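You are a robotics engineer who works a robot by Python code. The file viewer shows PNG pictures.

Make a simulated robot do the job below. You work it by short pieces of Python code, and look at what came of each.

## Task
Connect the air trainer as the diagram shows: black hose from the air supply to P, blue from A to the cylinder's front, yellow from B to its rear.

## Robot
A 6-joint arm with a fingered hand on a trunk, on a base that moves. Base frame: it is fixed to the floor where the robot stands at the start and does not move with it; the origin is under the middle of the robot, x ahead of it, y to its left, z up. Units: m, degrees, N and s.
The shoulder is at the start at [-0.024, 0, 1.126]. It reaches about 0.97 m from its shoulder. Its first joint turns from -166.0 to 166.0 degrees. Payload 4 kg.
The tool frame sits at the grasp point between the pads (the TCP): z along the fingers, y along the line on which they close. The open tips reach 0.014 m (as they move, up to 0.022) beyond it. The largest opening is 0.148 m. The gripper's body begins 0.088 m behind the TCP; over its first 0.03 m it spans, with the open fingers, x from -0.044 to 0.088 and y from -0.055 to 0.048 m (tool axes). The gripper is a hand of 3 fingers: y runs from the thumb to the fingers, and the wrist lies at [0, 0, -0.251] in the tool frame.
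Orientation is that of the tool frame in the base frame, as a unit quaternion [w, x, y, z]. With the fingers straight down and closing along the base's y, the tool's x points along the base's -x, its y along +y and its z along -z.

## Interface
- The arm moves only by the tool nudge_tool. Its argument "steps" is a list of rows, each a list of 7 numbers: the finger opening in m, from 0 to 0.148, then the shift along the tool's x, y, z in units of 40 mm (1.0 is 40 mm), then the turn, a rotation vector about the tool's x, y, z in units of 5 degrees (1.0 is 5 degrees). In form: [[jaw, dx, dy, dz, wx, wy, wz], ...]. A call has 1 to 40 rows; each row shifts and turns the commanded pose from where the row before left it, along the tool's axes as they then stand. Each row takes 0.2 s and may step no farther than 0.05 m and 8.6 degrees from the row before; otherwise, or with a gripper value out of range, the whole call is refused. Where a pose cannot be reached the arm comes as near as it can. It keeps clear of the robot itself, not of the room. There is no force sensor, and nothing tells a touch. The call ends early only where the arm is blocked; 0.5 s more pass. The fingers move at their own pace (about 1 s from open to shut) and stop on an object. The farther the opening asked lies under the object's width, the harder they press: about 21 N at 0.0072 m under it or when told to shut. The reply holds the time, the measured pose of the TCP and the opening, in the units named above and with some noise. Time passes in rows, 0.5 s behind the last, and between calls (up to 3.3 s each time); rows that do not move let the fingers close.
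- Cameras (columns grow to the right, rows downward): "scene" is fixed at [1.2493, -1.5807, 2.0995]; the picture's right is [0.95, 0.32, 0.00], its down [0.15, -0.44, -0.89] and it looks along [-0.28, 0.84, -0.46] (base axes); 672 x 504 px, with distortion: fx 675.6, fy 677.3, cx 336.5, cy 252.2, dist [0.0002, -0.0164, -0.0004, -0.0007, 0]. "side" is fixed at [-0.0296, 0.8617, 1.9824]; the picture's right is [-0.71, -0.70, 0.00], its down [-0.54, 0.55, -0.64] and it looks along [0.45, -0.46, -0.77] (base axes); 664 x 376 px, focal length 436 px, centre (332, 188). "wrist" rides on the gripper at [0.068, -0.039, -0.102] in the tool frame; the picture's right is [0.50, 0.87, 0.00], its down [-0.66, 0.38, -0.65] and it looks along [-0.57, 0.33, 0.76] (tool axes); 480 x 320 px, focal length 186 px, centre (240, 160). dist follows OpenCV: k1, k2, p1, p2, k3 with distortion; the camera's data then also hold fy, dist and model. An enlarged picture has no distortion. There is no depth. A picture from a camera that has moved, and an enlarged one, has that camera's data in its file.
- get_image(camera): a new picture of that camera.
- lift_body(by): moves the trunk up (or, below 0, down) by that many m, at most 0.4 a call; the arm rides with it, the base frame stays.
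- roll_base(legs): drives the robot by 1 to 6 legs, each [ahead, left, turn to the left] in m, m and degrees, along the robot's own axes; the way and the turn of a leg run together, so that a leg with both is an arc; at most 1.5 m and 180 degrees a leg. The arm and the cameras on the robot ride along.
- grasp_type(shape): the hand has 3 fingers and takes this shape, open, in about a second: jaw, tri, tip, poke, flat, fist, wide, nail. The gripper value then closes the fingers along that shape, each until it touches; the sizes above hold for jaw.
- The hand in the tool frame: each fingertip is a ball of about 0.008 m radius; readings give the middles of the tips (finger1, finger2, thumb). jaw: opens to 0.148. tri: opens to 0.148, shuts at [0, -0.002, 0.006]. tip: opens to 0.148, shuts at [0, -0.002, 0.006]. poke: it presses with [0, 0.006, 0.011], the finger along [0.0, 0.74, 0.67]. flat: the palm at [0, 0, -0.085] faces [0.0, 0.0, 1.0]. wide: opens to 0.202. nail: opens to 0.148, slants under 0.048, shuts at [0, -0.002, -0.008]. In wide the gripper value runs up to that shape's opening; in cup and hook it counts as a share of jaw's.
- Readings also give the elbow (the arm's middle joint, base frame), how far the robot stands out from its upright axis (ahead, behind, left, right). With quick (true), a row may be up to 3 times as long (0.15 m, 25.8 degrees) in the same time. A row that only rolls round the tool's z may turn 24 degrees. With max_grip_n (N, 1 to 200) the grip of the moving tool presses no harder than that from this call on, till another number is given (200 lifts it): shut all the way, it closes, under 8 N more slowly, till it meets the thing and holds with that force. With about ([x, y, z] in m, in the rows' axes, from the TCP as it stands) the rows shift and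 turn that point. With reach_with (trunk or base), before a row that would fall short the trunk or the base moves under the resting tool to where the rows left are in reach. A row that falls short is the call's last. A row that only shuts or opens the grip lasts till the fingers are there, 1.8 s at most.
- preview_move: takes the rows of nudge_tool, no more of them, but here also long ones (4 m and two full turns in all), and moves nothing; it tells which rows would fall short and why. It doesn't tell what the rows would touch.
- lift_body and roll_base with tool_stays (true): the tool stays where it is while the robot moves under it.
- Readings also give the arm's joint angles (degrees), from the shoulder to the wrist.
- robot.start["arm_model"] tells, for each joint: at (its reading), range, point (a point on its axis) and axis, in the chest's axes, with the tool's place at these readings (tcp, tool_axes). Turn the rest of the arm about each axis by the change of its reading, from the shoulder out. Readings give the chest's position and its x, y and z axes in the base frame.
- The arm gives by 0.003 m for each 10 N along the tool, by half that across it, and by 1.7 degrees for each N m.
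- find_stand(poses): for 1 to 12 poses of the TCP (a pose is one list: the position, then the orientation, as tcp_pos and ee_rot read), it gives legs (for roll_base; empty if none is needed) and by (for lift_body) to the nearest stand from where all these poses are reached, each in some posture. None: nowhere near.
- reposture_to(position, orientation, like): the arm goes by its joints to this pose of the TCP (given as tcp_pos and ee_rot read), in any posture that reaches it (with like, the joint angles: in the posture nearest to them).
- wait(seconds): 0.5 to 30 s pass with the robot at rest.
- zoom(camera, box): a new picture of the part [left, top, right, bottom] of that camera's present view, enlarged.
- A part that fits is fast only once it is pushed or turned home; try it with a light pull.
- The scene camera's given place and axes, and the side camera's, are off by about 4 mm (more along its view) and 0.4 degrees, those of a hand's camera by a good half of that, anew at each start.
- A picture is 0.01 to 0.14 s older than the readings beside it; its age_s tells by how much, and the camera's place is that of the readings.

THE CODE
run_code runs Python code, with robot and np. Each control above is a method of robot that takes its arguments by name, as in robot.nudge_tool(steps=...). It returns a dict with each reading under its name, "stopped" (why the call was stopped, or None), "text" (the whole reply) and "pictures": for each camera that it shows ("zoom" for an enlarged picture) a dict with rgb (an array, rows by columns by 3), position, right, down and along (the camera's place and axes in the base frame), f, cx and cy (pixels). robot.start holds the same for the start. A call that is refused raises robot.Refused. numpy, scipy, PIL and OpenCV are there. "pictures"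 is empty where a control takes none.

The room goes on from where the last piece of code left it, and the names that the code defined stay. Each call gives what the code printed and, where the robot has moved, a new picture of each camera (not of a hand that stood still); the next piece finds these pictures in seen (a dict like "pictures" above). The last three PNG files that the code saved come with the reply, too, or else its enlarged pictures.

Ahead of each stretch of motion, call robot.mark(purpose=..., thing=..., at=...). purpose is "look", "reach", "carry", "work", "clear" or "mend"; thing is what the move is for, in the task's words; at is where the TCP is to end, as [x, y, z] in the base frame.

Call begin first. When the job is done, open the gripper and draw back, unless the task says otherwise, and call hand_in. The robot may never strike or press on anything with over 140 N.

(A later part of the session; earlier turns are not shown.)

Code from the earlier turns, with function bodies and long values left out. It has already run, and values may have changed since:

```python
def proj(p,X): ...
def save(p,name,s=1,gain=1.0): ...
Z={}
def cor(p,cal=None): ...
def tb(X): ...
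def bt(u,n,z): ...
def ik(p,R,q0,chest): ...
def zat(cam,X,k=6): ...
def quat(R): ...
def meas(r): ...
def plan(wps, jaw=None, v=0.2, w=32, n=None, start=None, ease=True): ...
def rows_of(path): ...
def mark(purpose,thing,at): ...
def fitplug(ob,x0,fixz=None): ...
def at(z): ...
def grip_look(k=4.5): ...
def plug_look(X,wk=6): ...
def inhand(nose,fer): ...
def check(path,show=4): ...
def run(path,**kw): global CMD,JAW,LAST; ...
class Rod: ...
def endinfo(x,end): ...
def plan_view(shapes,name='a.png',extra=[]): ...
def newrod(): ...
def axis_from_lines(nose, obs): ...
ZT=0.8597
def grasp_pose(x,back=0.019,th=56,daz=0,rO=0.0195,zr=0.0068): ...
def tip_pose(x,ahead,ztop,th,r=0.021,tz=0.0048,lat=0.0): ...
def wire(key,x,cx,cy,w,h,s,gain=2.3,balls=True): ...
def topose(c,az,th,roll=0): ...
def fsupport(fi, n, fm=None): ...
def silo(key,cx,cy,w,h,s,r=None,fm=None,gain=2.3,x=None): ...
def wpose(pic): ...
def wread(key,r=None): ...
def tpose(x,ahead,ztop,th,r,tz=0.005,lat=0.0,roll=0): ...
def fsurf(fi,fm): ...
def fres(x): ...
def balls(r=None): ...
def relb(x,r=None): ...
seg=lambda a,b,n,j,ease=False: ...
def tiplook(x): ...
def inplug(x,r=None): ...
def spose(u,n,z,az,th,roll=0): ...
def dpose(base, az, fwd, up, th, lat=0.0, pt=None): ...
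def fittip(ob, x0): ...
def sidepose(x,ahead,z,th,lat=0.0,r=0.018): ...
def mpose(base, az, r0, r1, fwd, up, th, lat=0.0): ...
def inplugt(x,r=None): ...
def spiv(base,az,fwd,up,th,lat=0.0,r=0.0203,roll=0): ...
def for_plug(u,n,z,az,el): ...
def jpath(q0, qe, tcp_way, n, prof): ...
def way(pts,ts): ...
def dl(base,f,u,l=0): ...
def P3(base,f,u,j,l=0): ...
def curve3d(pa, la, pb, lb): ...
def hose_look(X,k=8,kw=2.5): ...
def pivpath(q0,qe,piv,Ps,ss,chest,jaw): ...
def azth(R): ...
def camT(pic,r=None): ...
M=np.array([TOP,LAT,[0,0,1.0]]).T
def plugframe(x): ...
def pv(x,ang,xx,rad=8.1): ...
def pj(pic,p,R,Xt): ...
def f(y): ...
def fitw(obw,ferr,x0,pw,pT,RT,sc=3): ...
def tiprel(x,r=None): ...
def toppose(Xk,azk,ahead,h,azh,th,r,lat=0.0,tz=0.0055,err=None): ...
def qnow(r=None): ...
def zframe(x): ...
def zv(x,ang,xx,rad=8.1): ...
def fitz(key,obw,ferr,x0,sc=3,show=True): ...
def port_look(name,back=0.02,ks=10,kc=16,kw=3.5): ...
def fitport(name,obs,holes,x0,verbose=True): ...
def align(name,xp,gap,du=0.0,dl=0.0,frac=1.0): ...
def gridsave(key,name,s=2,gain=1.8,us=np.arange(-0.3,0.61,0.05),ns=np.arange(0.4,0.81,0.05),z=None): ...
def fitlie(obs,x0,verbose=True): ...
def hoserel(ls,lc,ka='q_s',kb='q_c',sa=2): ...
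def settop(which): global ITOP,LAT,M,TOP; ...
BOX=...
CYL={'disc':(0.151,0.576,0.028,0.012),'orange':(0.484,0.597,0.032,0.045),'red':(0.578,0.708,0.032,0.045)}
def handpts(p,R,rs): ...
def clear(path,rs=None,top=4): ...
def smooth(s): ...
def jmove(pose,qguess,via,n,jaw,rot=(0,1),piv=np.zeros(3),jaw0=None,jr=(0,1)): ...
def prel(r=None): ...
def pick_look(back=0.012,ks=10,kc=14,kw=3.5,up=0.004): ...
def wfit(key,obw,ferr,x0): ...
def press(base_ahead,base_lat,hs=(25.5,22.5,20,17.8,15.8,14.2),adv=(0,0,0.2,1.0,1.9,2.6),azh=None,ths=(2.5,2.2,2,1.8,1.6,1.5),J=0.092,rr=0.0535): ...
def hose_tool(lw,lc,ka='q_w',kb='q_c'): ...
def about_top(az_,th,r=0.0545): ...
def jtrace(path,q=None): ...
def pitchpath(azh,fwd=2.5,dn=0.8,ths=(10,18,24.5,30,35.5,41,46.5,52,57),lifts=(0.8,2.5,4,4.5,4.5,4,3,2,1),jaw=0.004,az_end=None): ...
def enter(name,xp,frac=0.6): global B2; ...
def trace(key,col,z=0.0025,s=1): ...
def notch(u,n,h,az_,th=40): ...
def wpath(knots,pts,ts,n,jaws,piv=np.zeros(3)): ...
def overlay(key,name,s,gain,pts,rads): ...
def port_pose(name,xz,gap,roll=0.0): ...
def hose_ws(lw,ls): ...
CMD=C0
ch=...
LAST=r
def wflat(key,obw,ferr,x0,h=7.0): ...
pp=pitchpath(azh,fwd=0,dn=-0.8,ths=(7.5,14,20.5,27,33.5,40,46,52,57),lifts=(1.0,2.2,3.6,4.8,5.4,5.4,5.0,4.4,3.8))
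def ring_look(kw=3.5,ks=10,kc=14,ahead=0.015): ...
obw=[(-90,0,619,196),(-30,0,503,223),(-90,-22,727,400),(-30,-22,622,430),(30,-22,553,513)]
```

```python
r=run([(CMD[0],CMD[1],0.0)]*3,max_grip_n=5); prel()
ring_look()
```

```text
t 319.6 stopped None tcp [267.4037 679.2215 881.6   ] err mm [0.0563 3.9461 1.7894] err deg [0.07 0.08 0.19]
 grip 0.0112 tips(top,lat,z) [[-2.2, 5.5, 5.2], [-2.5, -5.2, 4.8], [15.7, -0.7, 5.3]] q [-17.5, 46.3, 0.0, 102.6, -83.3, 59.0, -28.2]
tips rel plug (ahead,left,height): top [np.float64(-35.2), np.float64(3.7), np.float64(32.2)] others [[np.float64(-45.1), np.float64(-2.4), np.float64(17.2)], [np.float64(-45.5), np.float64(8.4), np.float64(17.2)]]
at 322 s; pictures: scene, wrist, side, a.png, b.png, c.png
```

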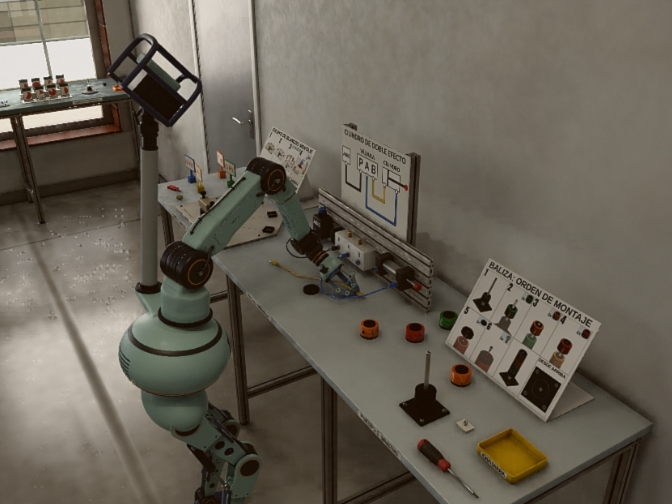

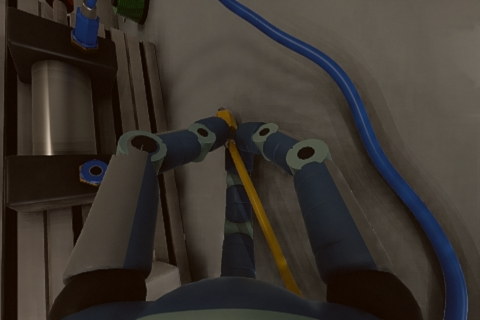

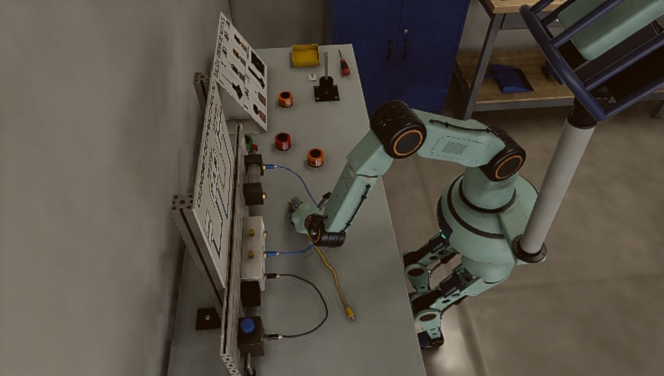

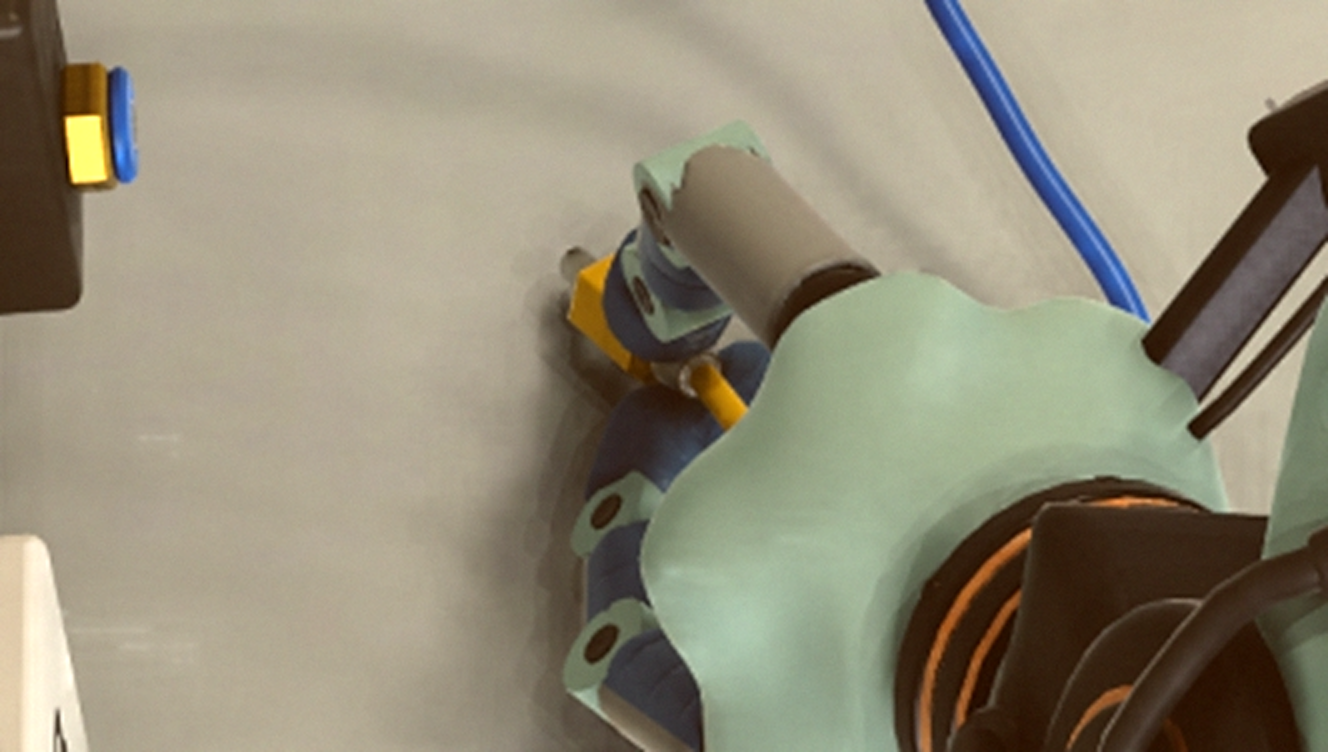

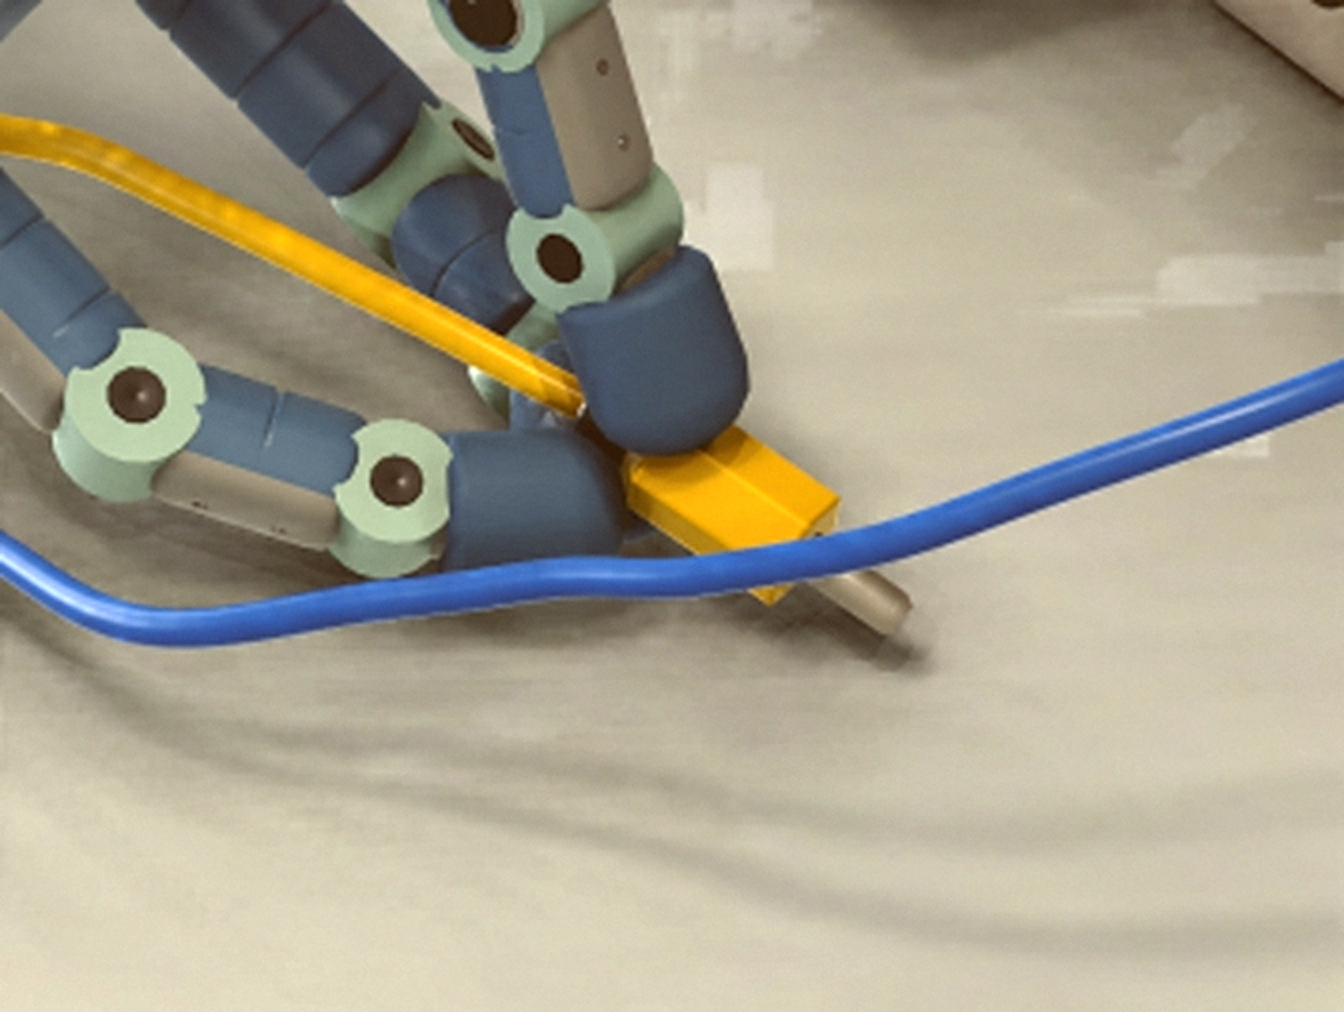

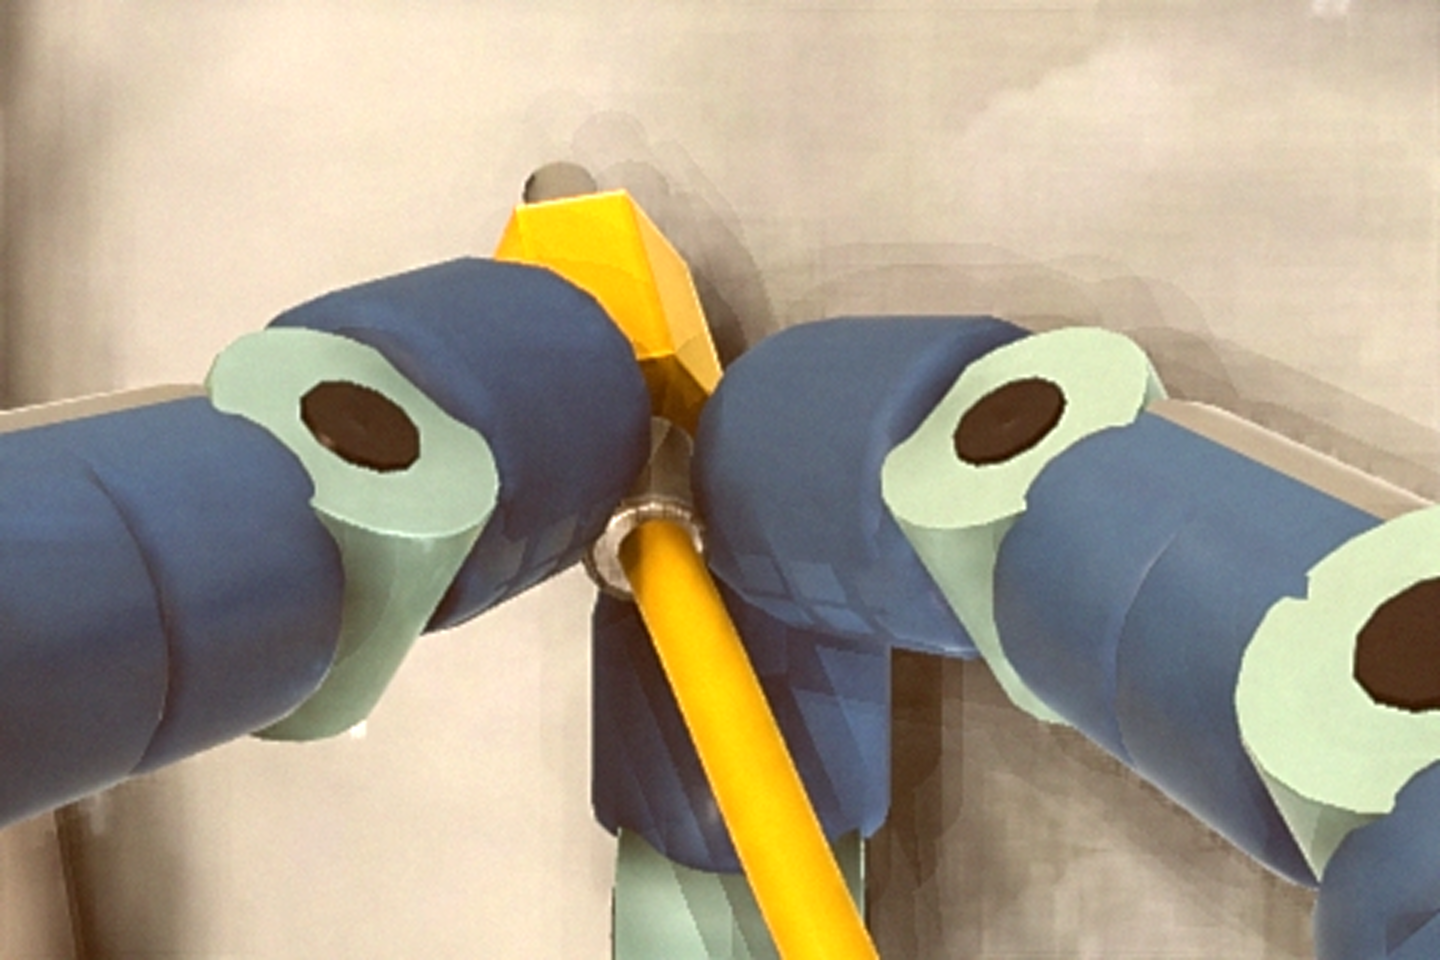

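```python
obw=[(-90,0,625,189),(-30,0,518,207),(-150,0,686,265),(-90,-22,673,354)]
xz=fitz('q_w',obw,[(-33,648,550)],[12,0,35,10,0,0])
pm,Rm=meas(LAST)
def zplug(xz):
    pm,Rm=meas(LAST); a,s,t=zframe(xz); return pm+Rm@(M@(xz[:3]*1e-3)),Rm@(M@a)
Xh,ah=zplug(xz)
for k in('q_c','q_s'):
    print(k,[np.round(np.array(proj(cor(Z[k]),Xh+ah*xx*1e-3))*2).tolist() for xx in (15,0,-22,-33)])
print(tb(Xh),np.degrees(np.arcsin(ah[2])))
print(BOX,CYL)
```

```text
plug in tool [13.5 -2.  34.1 11.3 -2.7  4. ] rms 0.64
  tip: along -31.8 radial 11.5
  tip: along -31.7 radial 11.0
  tip: along -27.9 radial 7.8
q_c [[935.0, 616.0], [837.0, 547.0], [695.0, 447.0], [624.0, 397.0]]
q_s [[547.0, 242.0], [586.0, 278.0], [646.0, 331.0], [676.0, 358.0]]
[0.2992 0.6961 0.8743] -21.72073075797196
{'valve': (-0.012, 0.185, 0.771, 0.83, 0.03, 0.109), 'sol': (-0.065, -0.012, 0.778, 0.83, 0.02, 0.1), 'air': (-0.187, -0.119, 0.771, 0.83, 0.0, 0.118), 'knob': (-0.172, -0.137, 0.785, 0.82, 0.11, 0.15), 'rail': (-0.25, 0.52, 0.822, 0.87, 0, 0.181), 'diag': (-0.06, 0.42, 0.84, 0.87, 0.17, 0.5), 'cyl': (0.26, 0.413, 0.771, 0.83, 0.06, 0.134), 'rod': (0.413, 0.492, 0.783, 0.81, 0.075, 0.115), 'sil': (0.075, 0.168, 0.787, 0.805, 0.1, 0.132), 'board': (-0.7, -0.297, 0.4, 0.66, 0, 0.028), 'cAIR': (np.float64(-0.16651750797092127), np.float64(-0.14251750797092125), 0.761, 0.772, np.float64(0.047799184754038895), np.float64(0.07179918475403889)), 'cP': (np.float64(0.003990875115612375), np.float64(0.027990875115612376), 0.761, 0.772, np.float64(0.04781191407825526), np.float64(0.07181191407825525)), 'cA': (np.float64(0.07422225071260233), np.float64(0.09822225071260232), 0.761, 0.772, np.float64(0.04779772708482889), np.float64(0.07179772708482889)), 'cB': (np.float64(0.14452886404289234), np.float64(0.16852886404289236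), 0.761, 0.772, np.float64(0.047806507495698716), np.float64(0.07180650749569871)), 'cREAR': (np.float64(0.2646017155636435), np.float64(0.2886017155636435), 0.761, 0.772, np.float64(0.07767724463654492), np.float64(0.10167724463654491)), 'cFRONT': (np.float64(0.3847617098594661), np.float64(0.40876170985946614), 0.761, 0.772, np.float64(0.07766879892498359), np.float64(0.10166879892498358))} {'disc': (0.151, 0.576, 0.028, 0.012), 'orange': (0.484, 0.597, 0.032, 0.045), 'red': (0.578, 0.708, 0.032, 0.045), 'blk': (-0.07, 0.61, 0.012, 0.045), 'blk2': (0.0, 0.66, 0.015, 0.058), 'blkP': (0.016, 0.72, 0.015, 0.069), 'bluA': (0.086, 0.735, 0.01, 0.068), 'bluA2': (0.085, 0.7, 0.004, 0.06), 'bluA3': (0.083, 0.67, 0.004, 0.05), 'bF': (0.397, 0.74, 0.01, 0.098), 'bF2': (0.393, 0.7, 0.004, 0.088), 'bF3': (0.375, 0.668, 0.004, 0.075), 'bF4': (0.34, 0.643, 0.004, 0.06), 'bF5': (0.3, 0.622, 0.004, 0.045)}
at 322 s; pictures: none, as the robot has not moved
```

```python
xe=np.array([12.5,-1.0,32.5,12,-1.5,0])
for roll in (10,18,25):
    pe,Re=port_pose('REAR',xe,19,roll)
    q,e=ik(pe,Re,np.array([12.7,37,0,133.6,-20,-73,-157.]),ch)[:2]
    print(roll,np.round(tb(pe),4),np.round(q,1),e, np.round(azth(Re),1)); clear([(pe,Re,0.0)],top=5)
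pe,Re=port_pose('REAR',xe,19,18); qe=ik(pe,Re,np.array([12.7,37,0,133.6,-20,-73,-157.]),ch)[0]
p0=tb(CMD[0]); p1=tb(pe)
pts=[bt(p0[0]+0.001,p0[1]+0.002,p0[2]+0.035),bt(0.272,0.685,ZT+0.082),bt(0.275,0.69,ZT+0.092),pe]
JAW=0.0
cp=wpath([(-79,50,-36),(-52,0,-86),(-29,-48,-135),qe[4:]],pts,[0.2,0.52,0.78,1.0],18,[0,0,0,0])
for p,R,j in cp:
    a=R@(M@zframe(xe)[0]); nose=p+R@(M@((xe[:3]+24*zframe(xe)[0])*1e-3))
    print(np.round(tb(p)*1e3-[0,0,ZT*1e3]),np.round(azth(R)),'nose',np.round(tb(nose)*1e3-[0,0,ZT*1e3]))
clear(cp,top=6)
print(robot.preview_move(steps=rows_of(cp))['text'][:400])
```

```text
10 [0.2758 0.6926 0.944 ] [   8.6   41.6    0.   132.    -9.9  -79.2 -169.2] 2.1787552743818166e-15 [88.5 77.7 -9.7]
clear mm: [('bF4', 16, 0, 'fing'), ('bF5', 16, 0, 'fing'), ('cREAR', 53, 0, 'fing'), ('bF3', 53, 0, 'fing'), ('table', 54, 0, 'body')]
18 [0.2751 0.6926 0.9441] [   9.6   41.8    0.   131.8  -12.6  -79.4 -160.9] 2.7487366771510797e-16 [ 88.5  77.5 -17.7]
clear mm: [('bF5', 12, 0, 'fing'), ('bF4', 19, 0, 'fing'), ('table', 50, 0, 'fing'), ('cREAR', 53, 0, 'fing'), ('bF3', 57, 0, 'fing')]
25 [0.2744 0.6926 0.9444] [  10.5   42.     0.   131.5  -14.9  -79.8 -153.7] 6.075520452950603e-16 [ 88.4  77.3 -24.7]
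clear mm: [('bF5', 8, 0, 'fing'), ('bF4', 23, 0, 'fing'), ('table', 46, 0, 'fing'), ('cREAR', 53, 0, 'fing'), ('bF3', 57, 0, 'cam')]
end q [   9.6   41.8    0.   131.8  -12.6  -79.4 -160.9] max step [ 4.1  3.9  0.   3.   5.6 10.8 11.3] row mm/deg [8.0, 11.0, 11.0, 7.0, 6.0, 5.0, 5.0, 4.0, 4.0, 3.0, 3.0, 3.0, 2.0, 1.0, 1.0, 3.0, 3.0, 2.0] [1.0, 2.0, 3.0, 4.0, 6.0, 7.0, 8.0, 8.0, 8.0, 7.0, 8.0, 8.0, 8.0, 7.0, 7.0, 8.0, 7.0, 4.0]
[267. 676.  28.] [25. 56. -0.] nose [318. 701.  11.]
[268. 676.  39.] [25. 54. -1.] nose [317. 701.  20.]
[268. 677.  50.] [26. 51. -1.] nose [316. 703.  28.]
[269. 678.  58.] [27. 47. -2.] nose [315. 704.  33.]
[269. 679.  64.] [29. 42. -3.] nose [312. 706.  34.]
[270. 680.  69.] [32. 36. -5.] nose [307. 709.  34.]
[270. 682.  73.] [36. 30. -8.] nose [301. 713.  34.]
[271. 683.  78.] [ 41.  26. -13.] nose [294. 718.  37.]
[272. 685.  81.] [ 46.  25. -18.] nose [288. 724.  40.]
[272. 686.  84.] [ 52.  26. -23.] nose [283. 729.  46.]
[273. 687.  87.] [ 59.  31. -28.] nose [279. 734.  53.]
[274. 688.  89.] [ 67.  38. -30.] nose [276. 740.  61.]
[275. 689.  91.] [ 74.  46. -31.] nose [275. 744.  70.]
[275. 690.  92.] [ 80.  54. -30.] nose [274. 747.  77.]
[275. 691.  91.] [ 84.  62. -28.] nose [274. 749.  82.]
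[275. 692.  89.] [ 87.  69. -24.] nose [275. 750.  86.]
[275. 692.  86.] [ 88.  75. -20.] nose [276. 751.  89.]
[275. 693.  84.] [ 88.  78. -18.] nose [277. 751.  90.]
clear mm: [('bF5', 12, 17, 'fing'), ('table', 12, 0, 'fing'), ('bF4', 19, 17, 'fing'), ('disc', 36, 0, 'body'), ('cREAR', 53, 17, 'fing'), ('bF3', 57, 17, 'fing')]
every row is in reach
fingertips at the last pose, as now bent (base frame): [[0.662, 0.358, 0.941], [0.654, 0.364, 0.943], [0.665, 0.361, 0.959]]
at 327 s; pictures: scene, wrist, side
```

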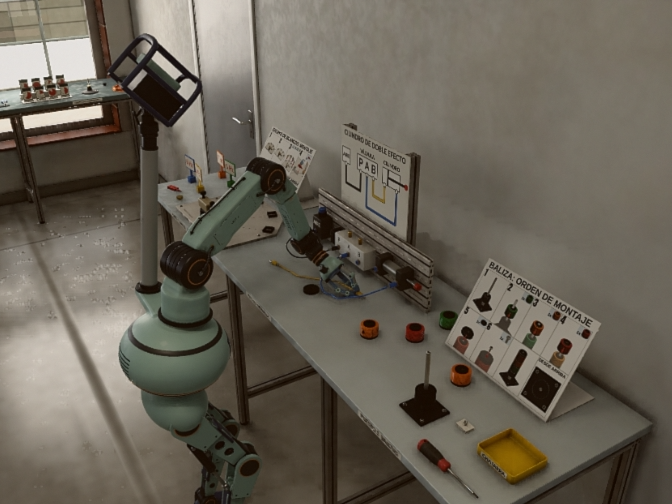

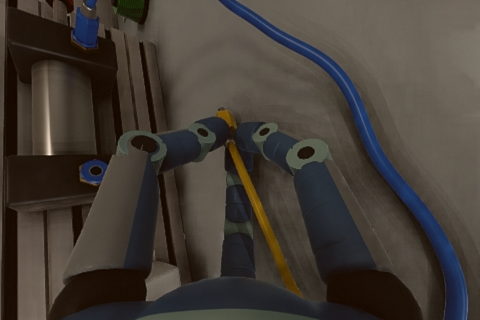

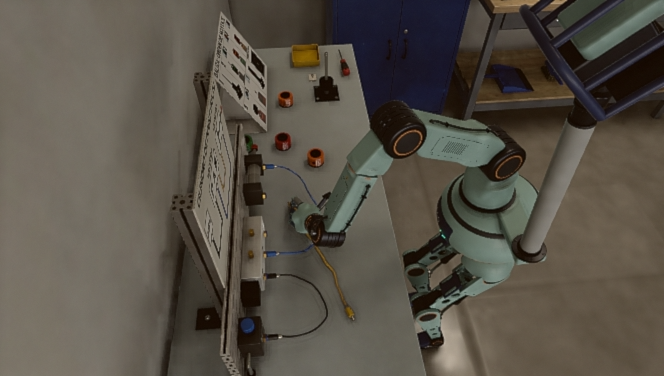

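```python
ring_look()
```

```text
at 333 s; pictures: a.png, b.png, c.png
```

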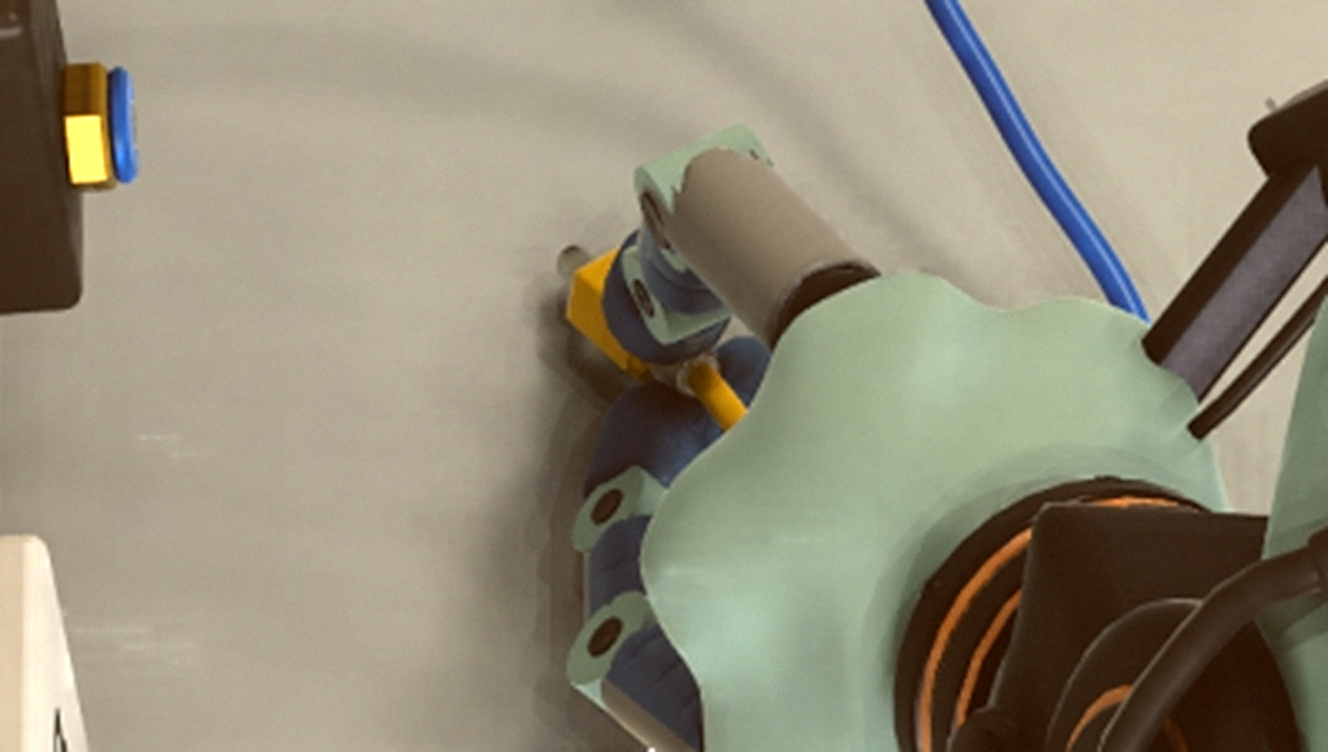

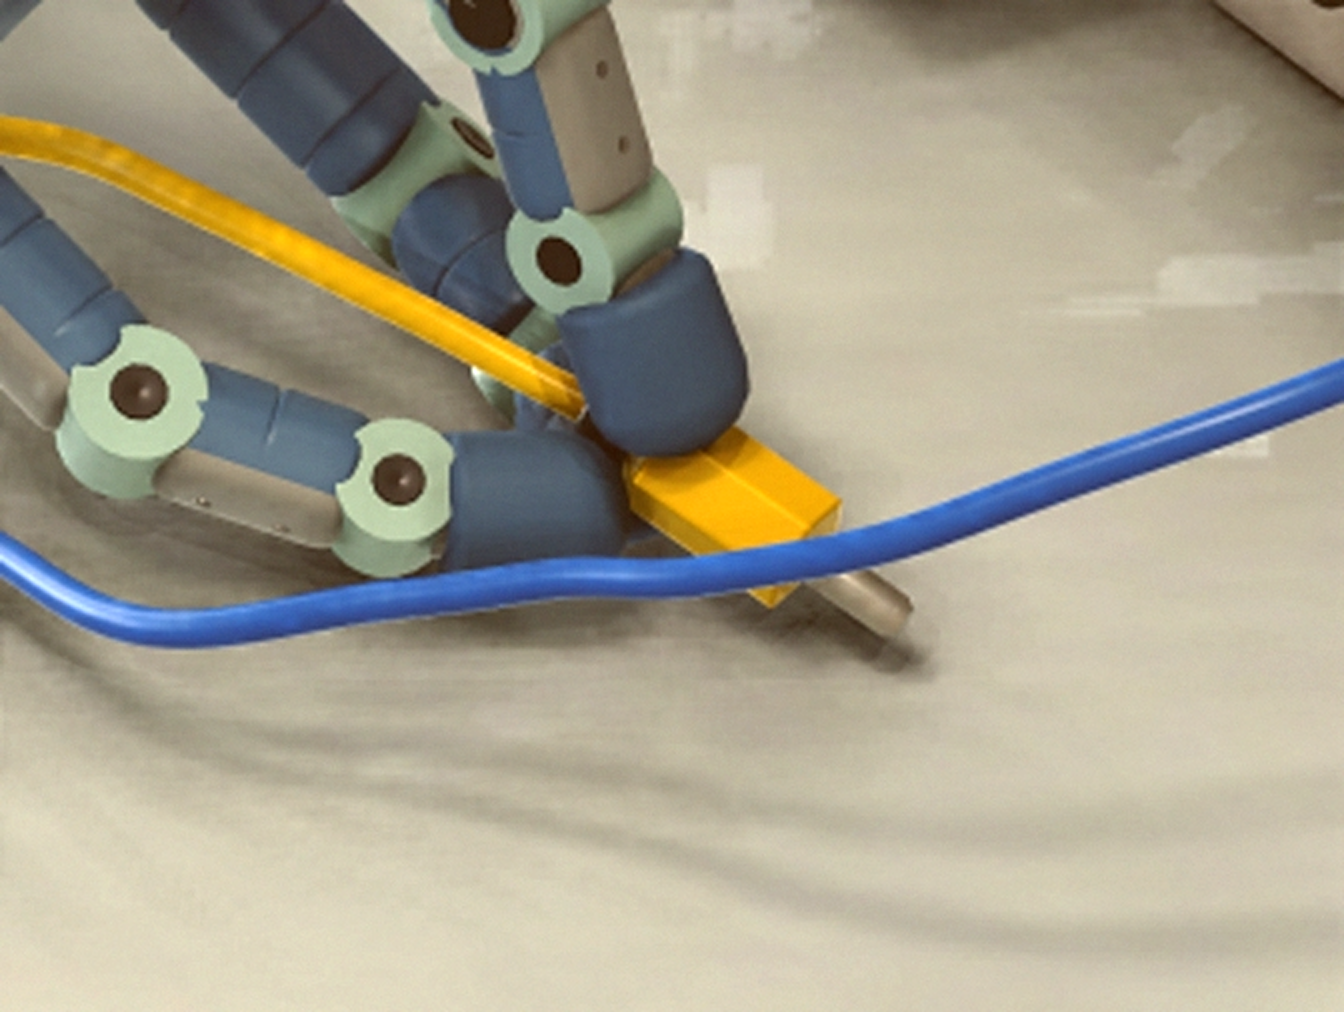

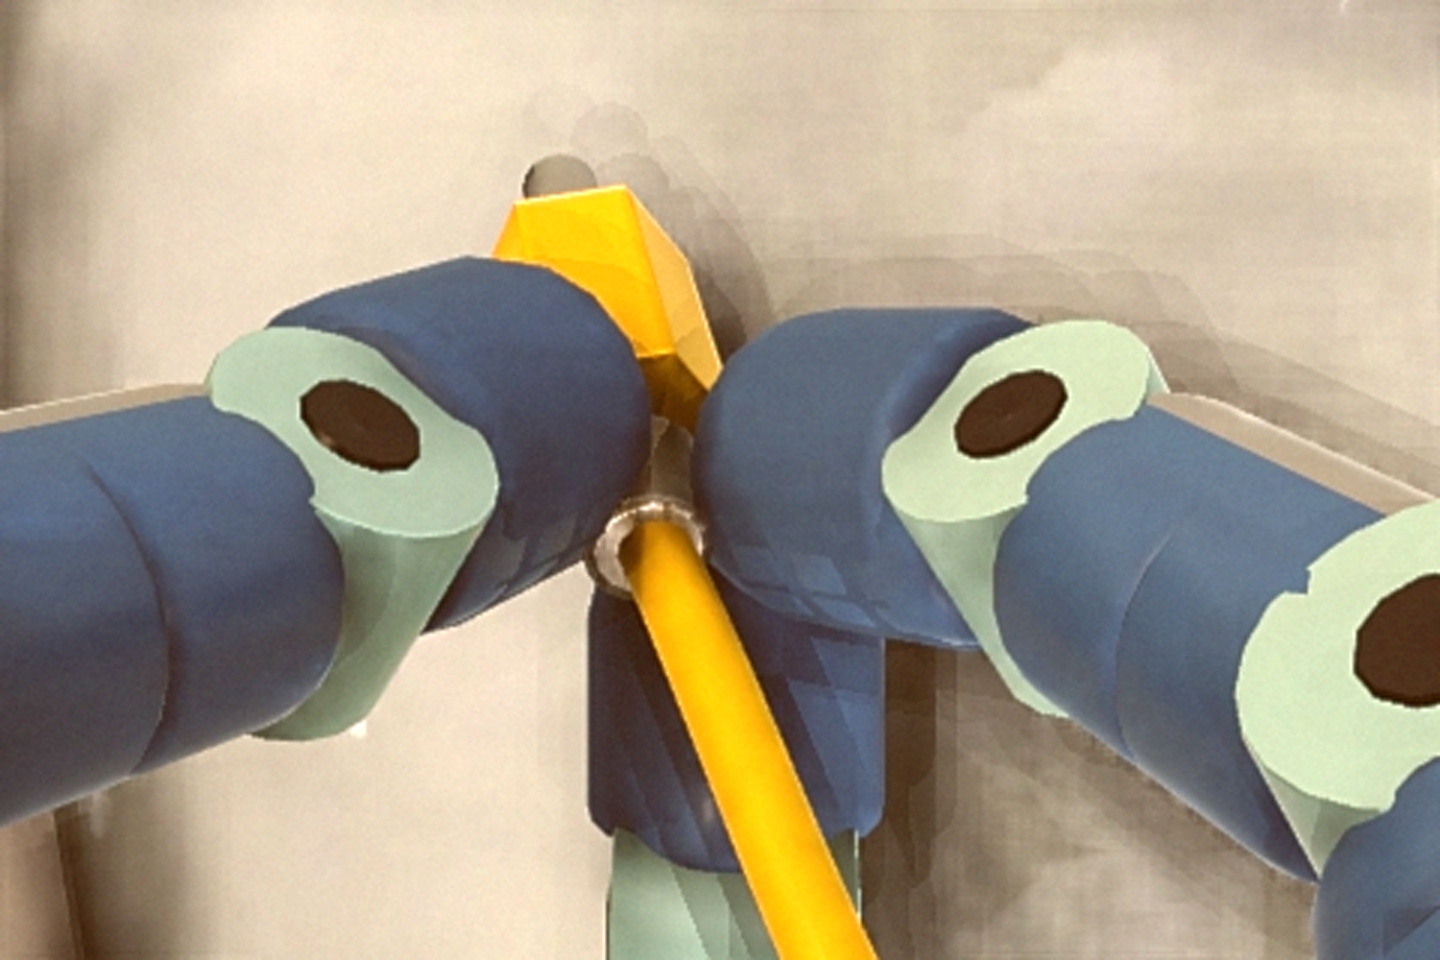

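```python
mark('carry','yellow hose plug to the cylinder rear port',cp[-1][0])
r=run(cp,quick=True,max_grip_n=5)
port_look('REAR',0.03,8,14,3)
```

```text
t 337.0 stopped None tcp [274.0126 694.0984 946.7   ] err mm [-1.0407  1.5221  2.5701] err deg [-0.12 -0.19  0.06]
 grip 0.0051 tips(top,lat,z) [[-1.7, 6.5, 5.6], [-2.2, -4.5, 5.4], [15.1, 0.5, 6.2]] q [9.4, 41.4, 0.0, 131.8, -12.3, -78.9, -161.1]
at 337 s; pictures: scene, wrist, side, a.png, b.png, c.png
```

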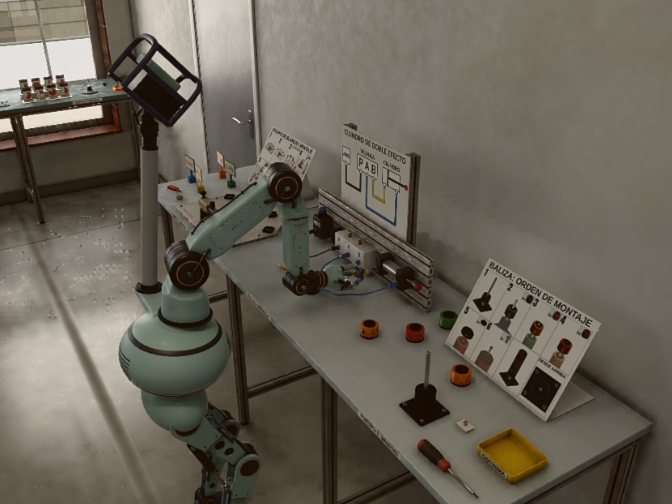

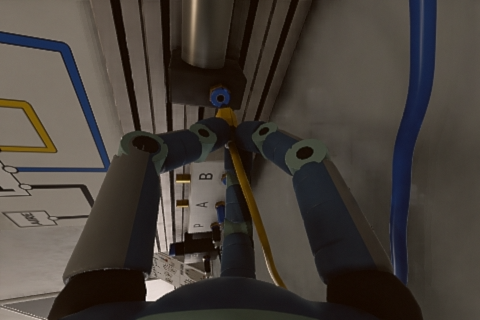

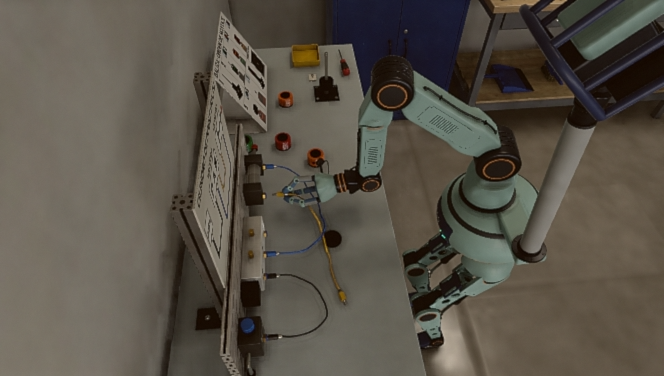

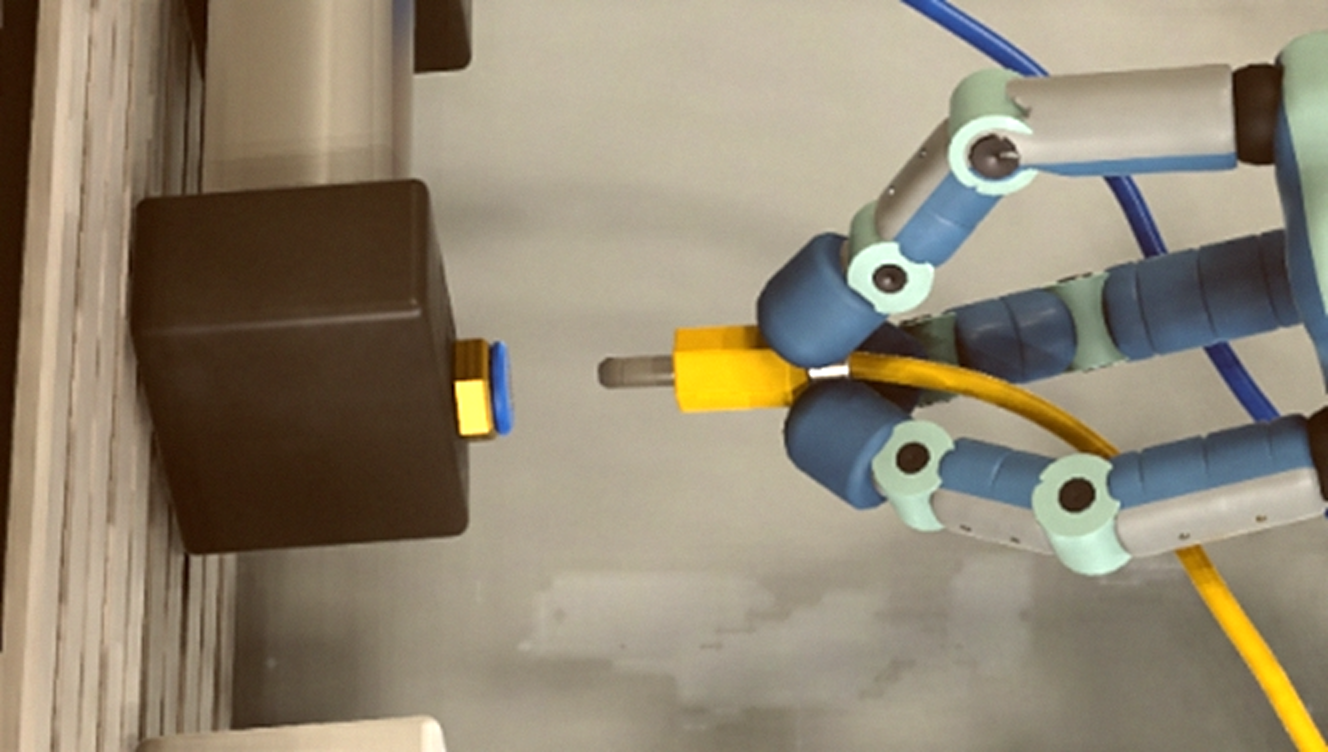

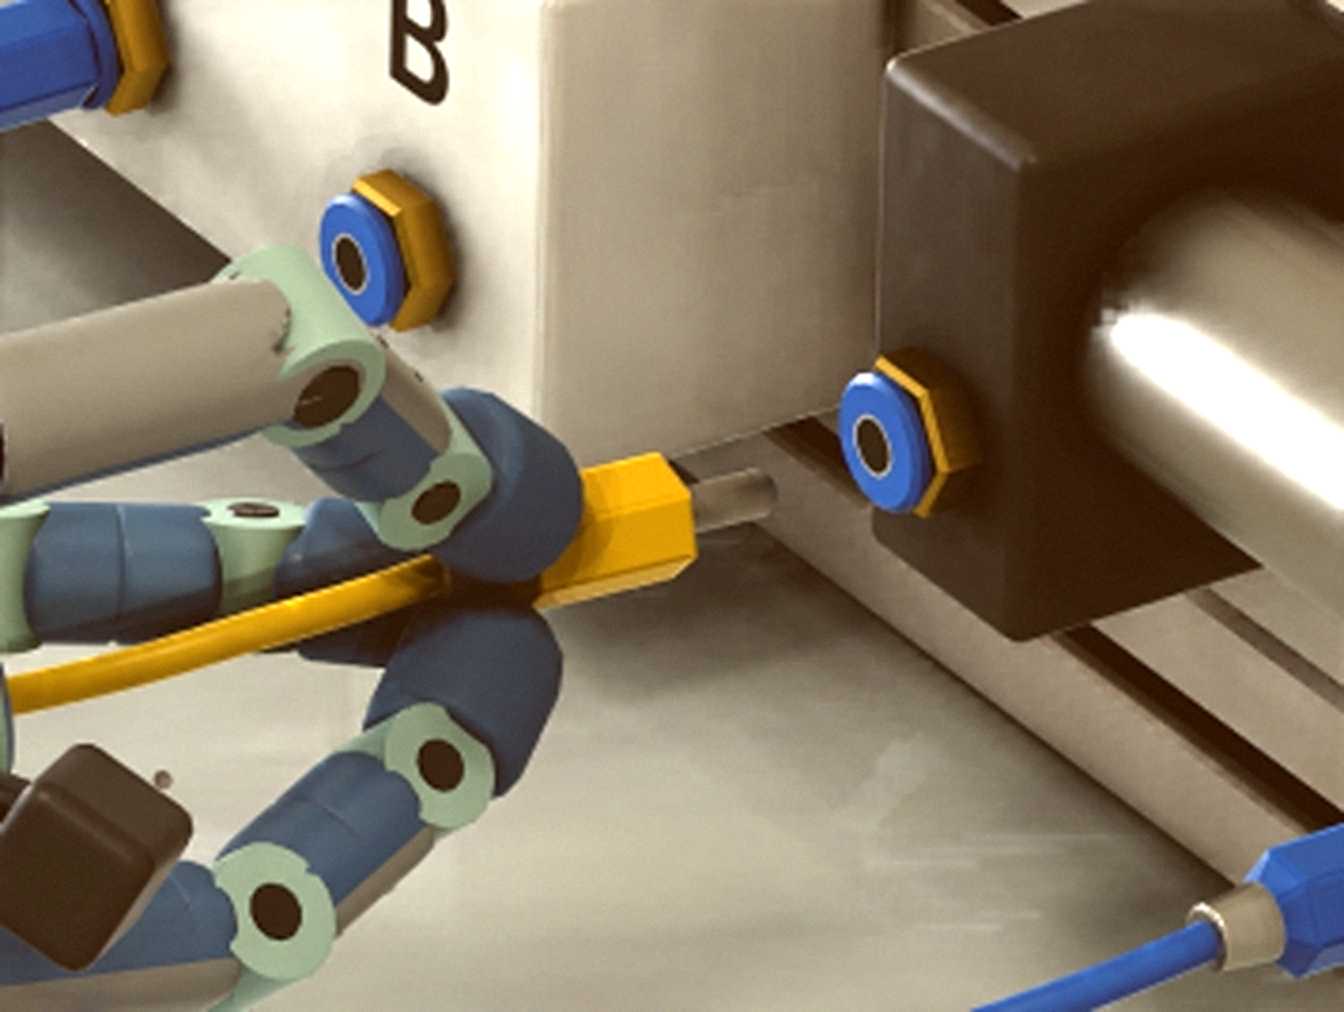

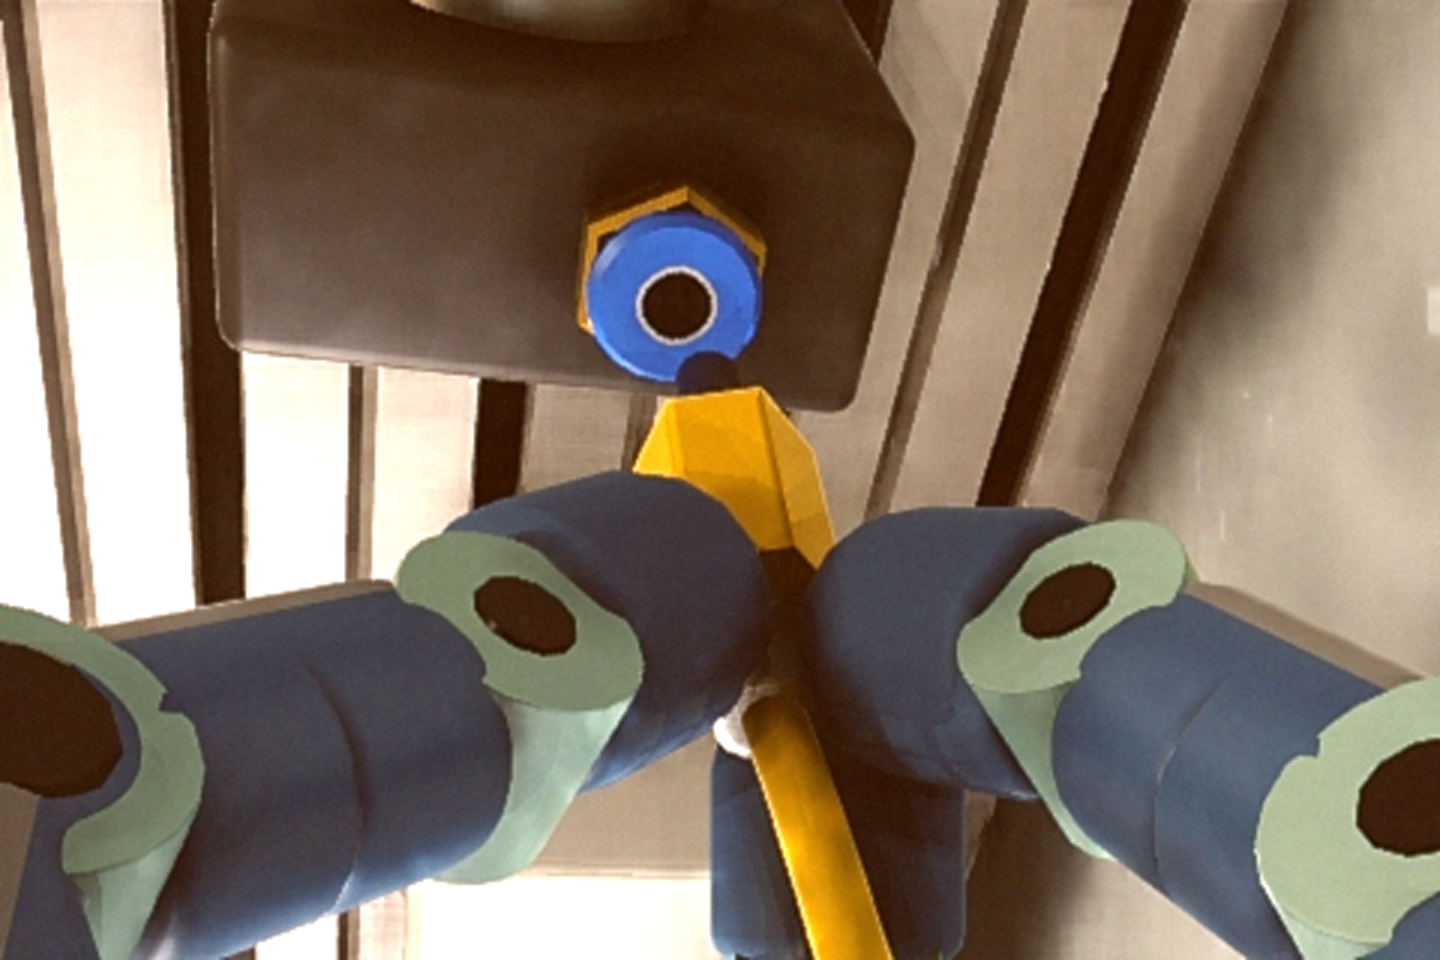

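```python
obs={'q_w':[(-30,0,8.1,668,398),(-90,0,8.1,762,387),(-150,0,8.1,815,452),(-90,-22,8.1,791,546),(0,-33,0,765,722)],
     'q_c':[(0,15,0,772,490)],
     'q_s':[(0,15,0,599,372),(0,0,0,677,370),(0,-22,0,790,367)]}
holes={'q_w':(677,305),'q_c':(873,447),'q_s':(507,387)}
xp=fitport('REAR',obs,holes,[0,0,-33,0,0,20])
w=align('REAR',xp,4.5); print(np.round(tb(w[0])-tb(CMD[0]),4),azth(w[1]))
pa=plan([w],0,v=0.04,w=12); jtrace(pa); clear(pa); print(len(pa))
```

```text
offsets px {'q_w': array([ -2.4, -15.7]), 'q_c': array([-0.1,  2.5]), 'q_s': array([-0.3,  0.2])} rms 1.91
hex front (up,lat,n) [  0.    1.5 -32. ] tilt up/lat [-2.   3.6] roll -13.8 nose [ -0.5   2.5 -17. ]
[ 0.0008  0.0126 -0.0013] (np.float64(92.7), np.float64(79.6), np.float64(-17.7))
end q [  11.7   43.8    0.   128.5  -18.3  -80.4 -160.5] max step [0.7 0.7 0.  1.1 1.9 0.7 0.3]
clear mm: [('bF5', 9, 3, 'body'), ('bF4', 16, 3, 'fing'), ('cREAR', 40, 3, 'fing'), ('bF3', 45, 3, 'cam')]
4
at 337 s; pictures: none, as the robot has not moved
```

```python
mark('carry','yellow hose plug to the cylinder rear port',pa[-1][0])
r=run(pa,max_grip_n=5)
port_look('REAR',0.015,12,22,4.5)
```

```text
t 338.5 stopped None tcp [274.6672 705.1863 945.    ] err mm [-1.1484  0.0558  2.1964] err deg [ 0.01 -0.16  0.27]
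 grip 0.0051 tips(top,lat,z) [[-1.7, 6.5, 5.6], [-2.2, -4.5, 5.4], [15.1, 0.5, 6.2]] q [11.6, 43.6, 0.0, 128.7, -18.3, -80.3, -160.8]
at 339 s; pictures: scene, wrist, side, a.png, b.png, c.png
```

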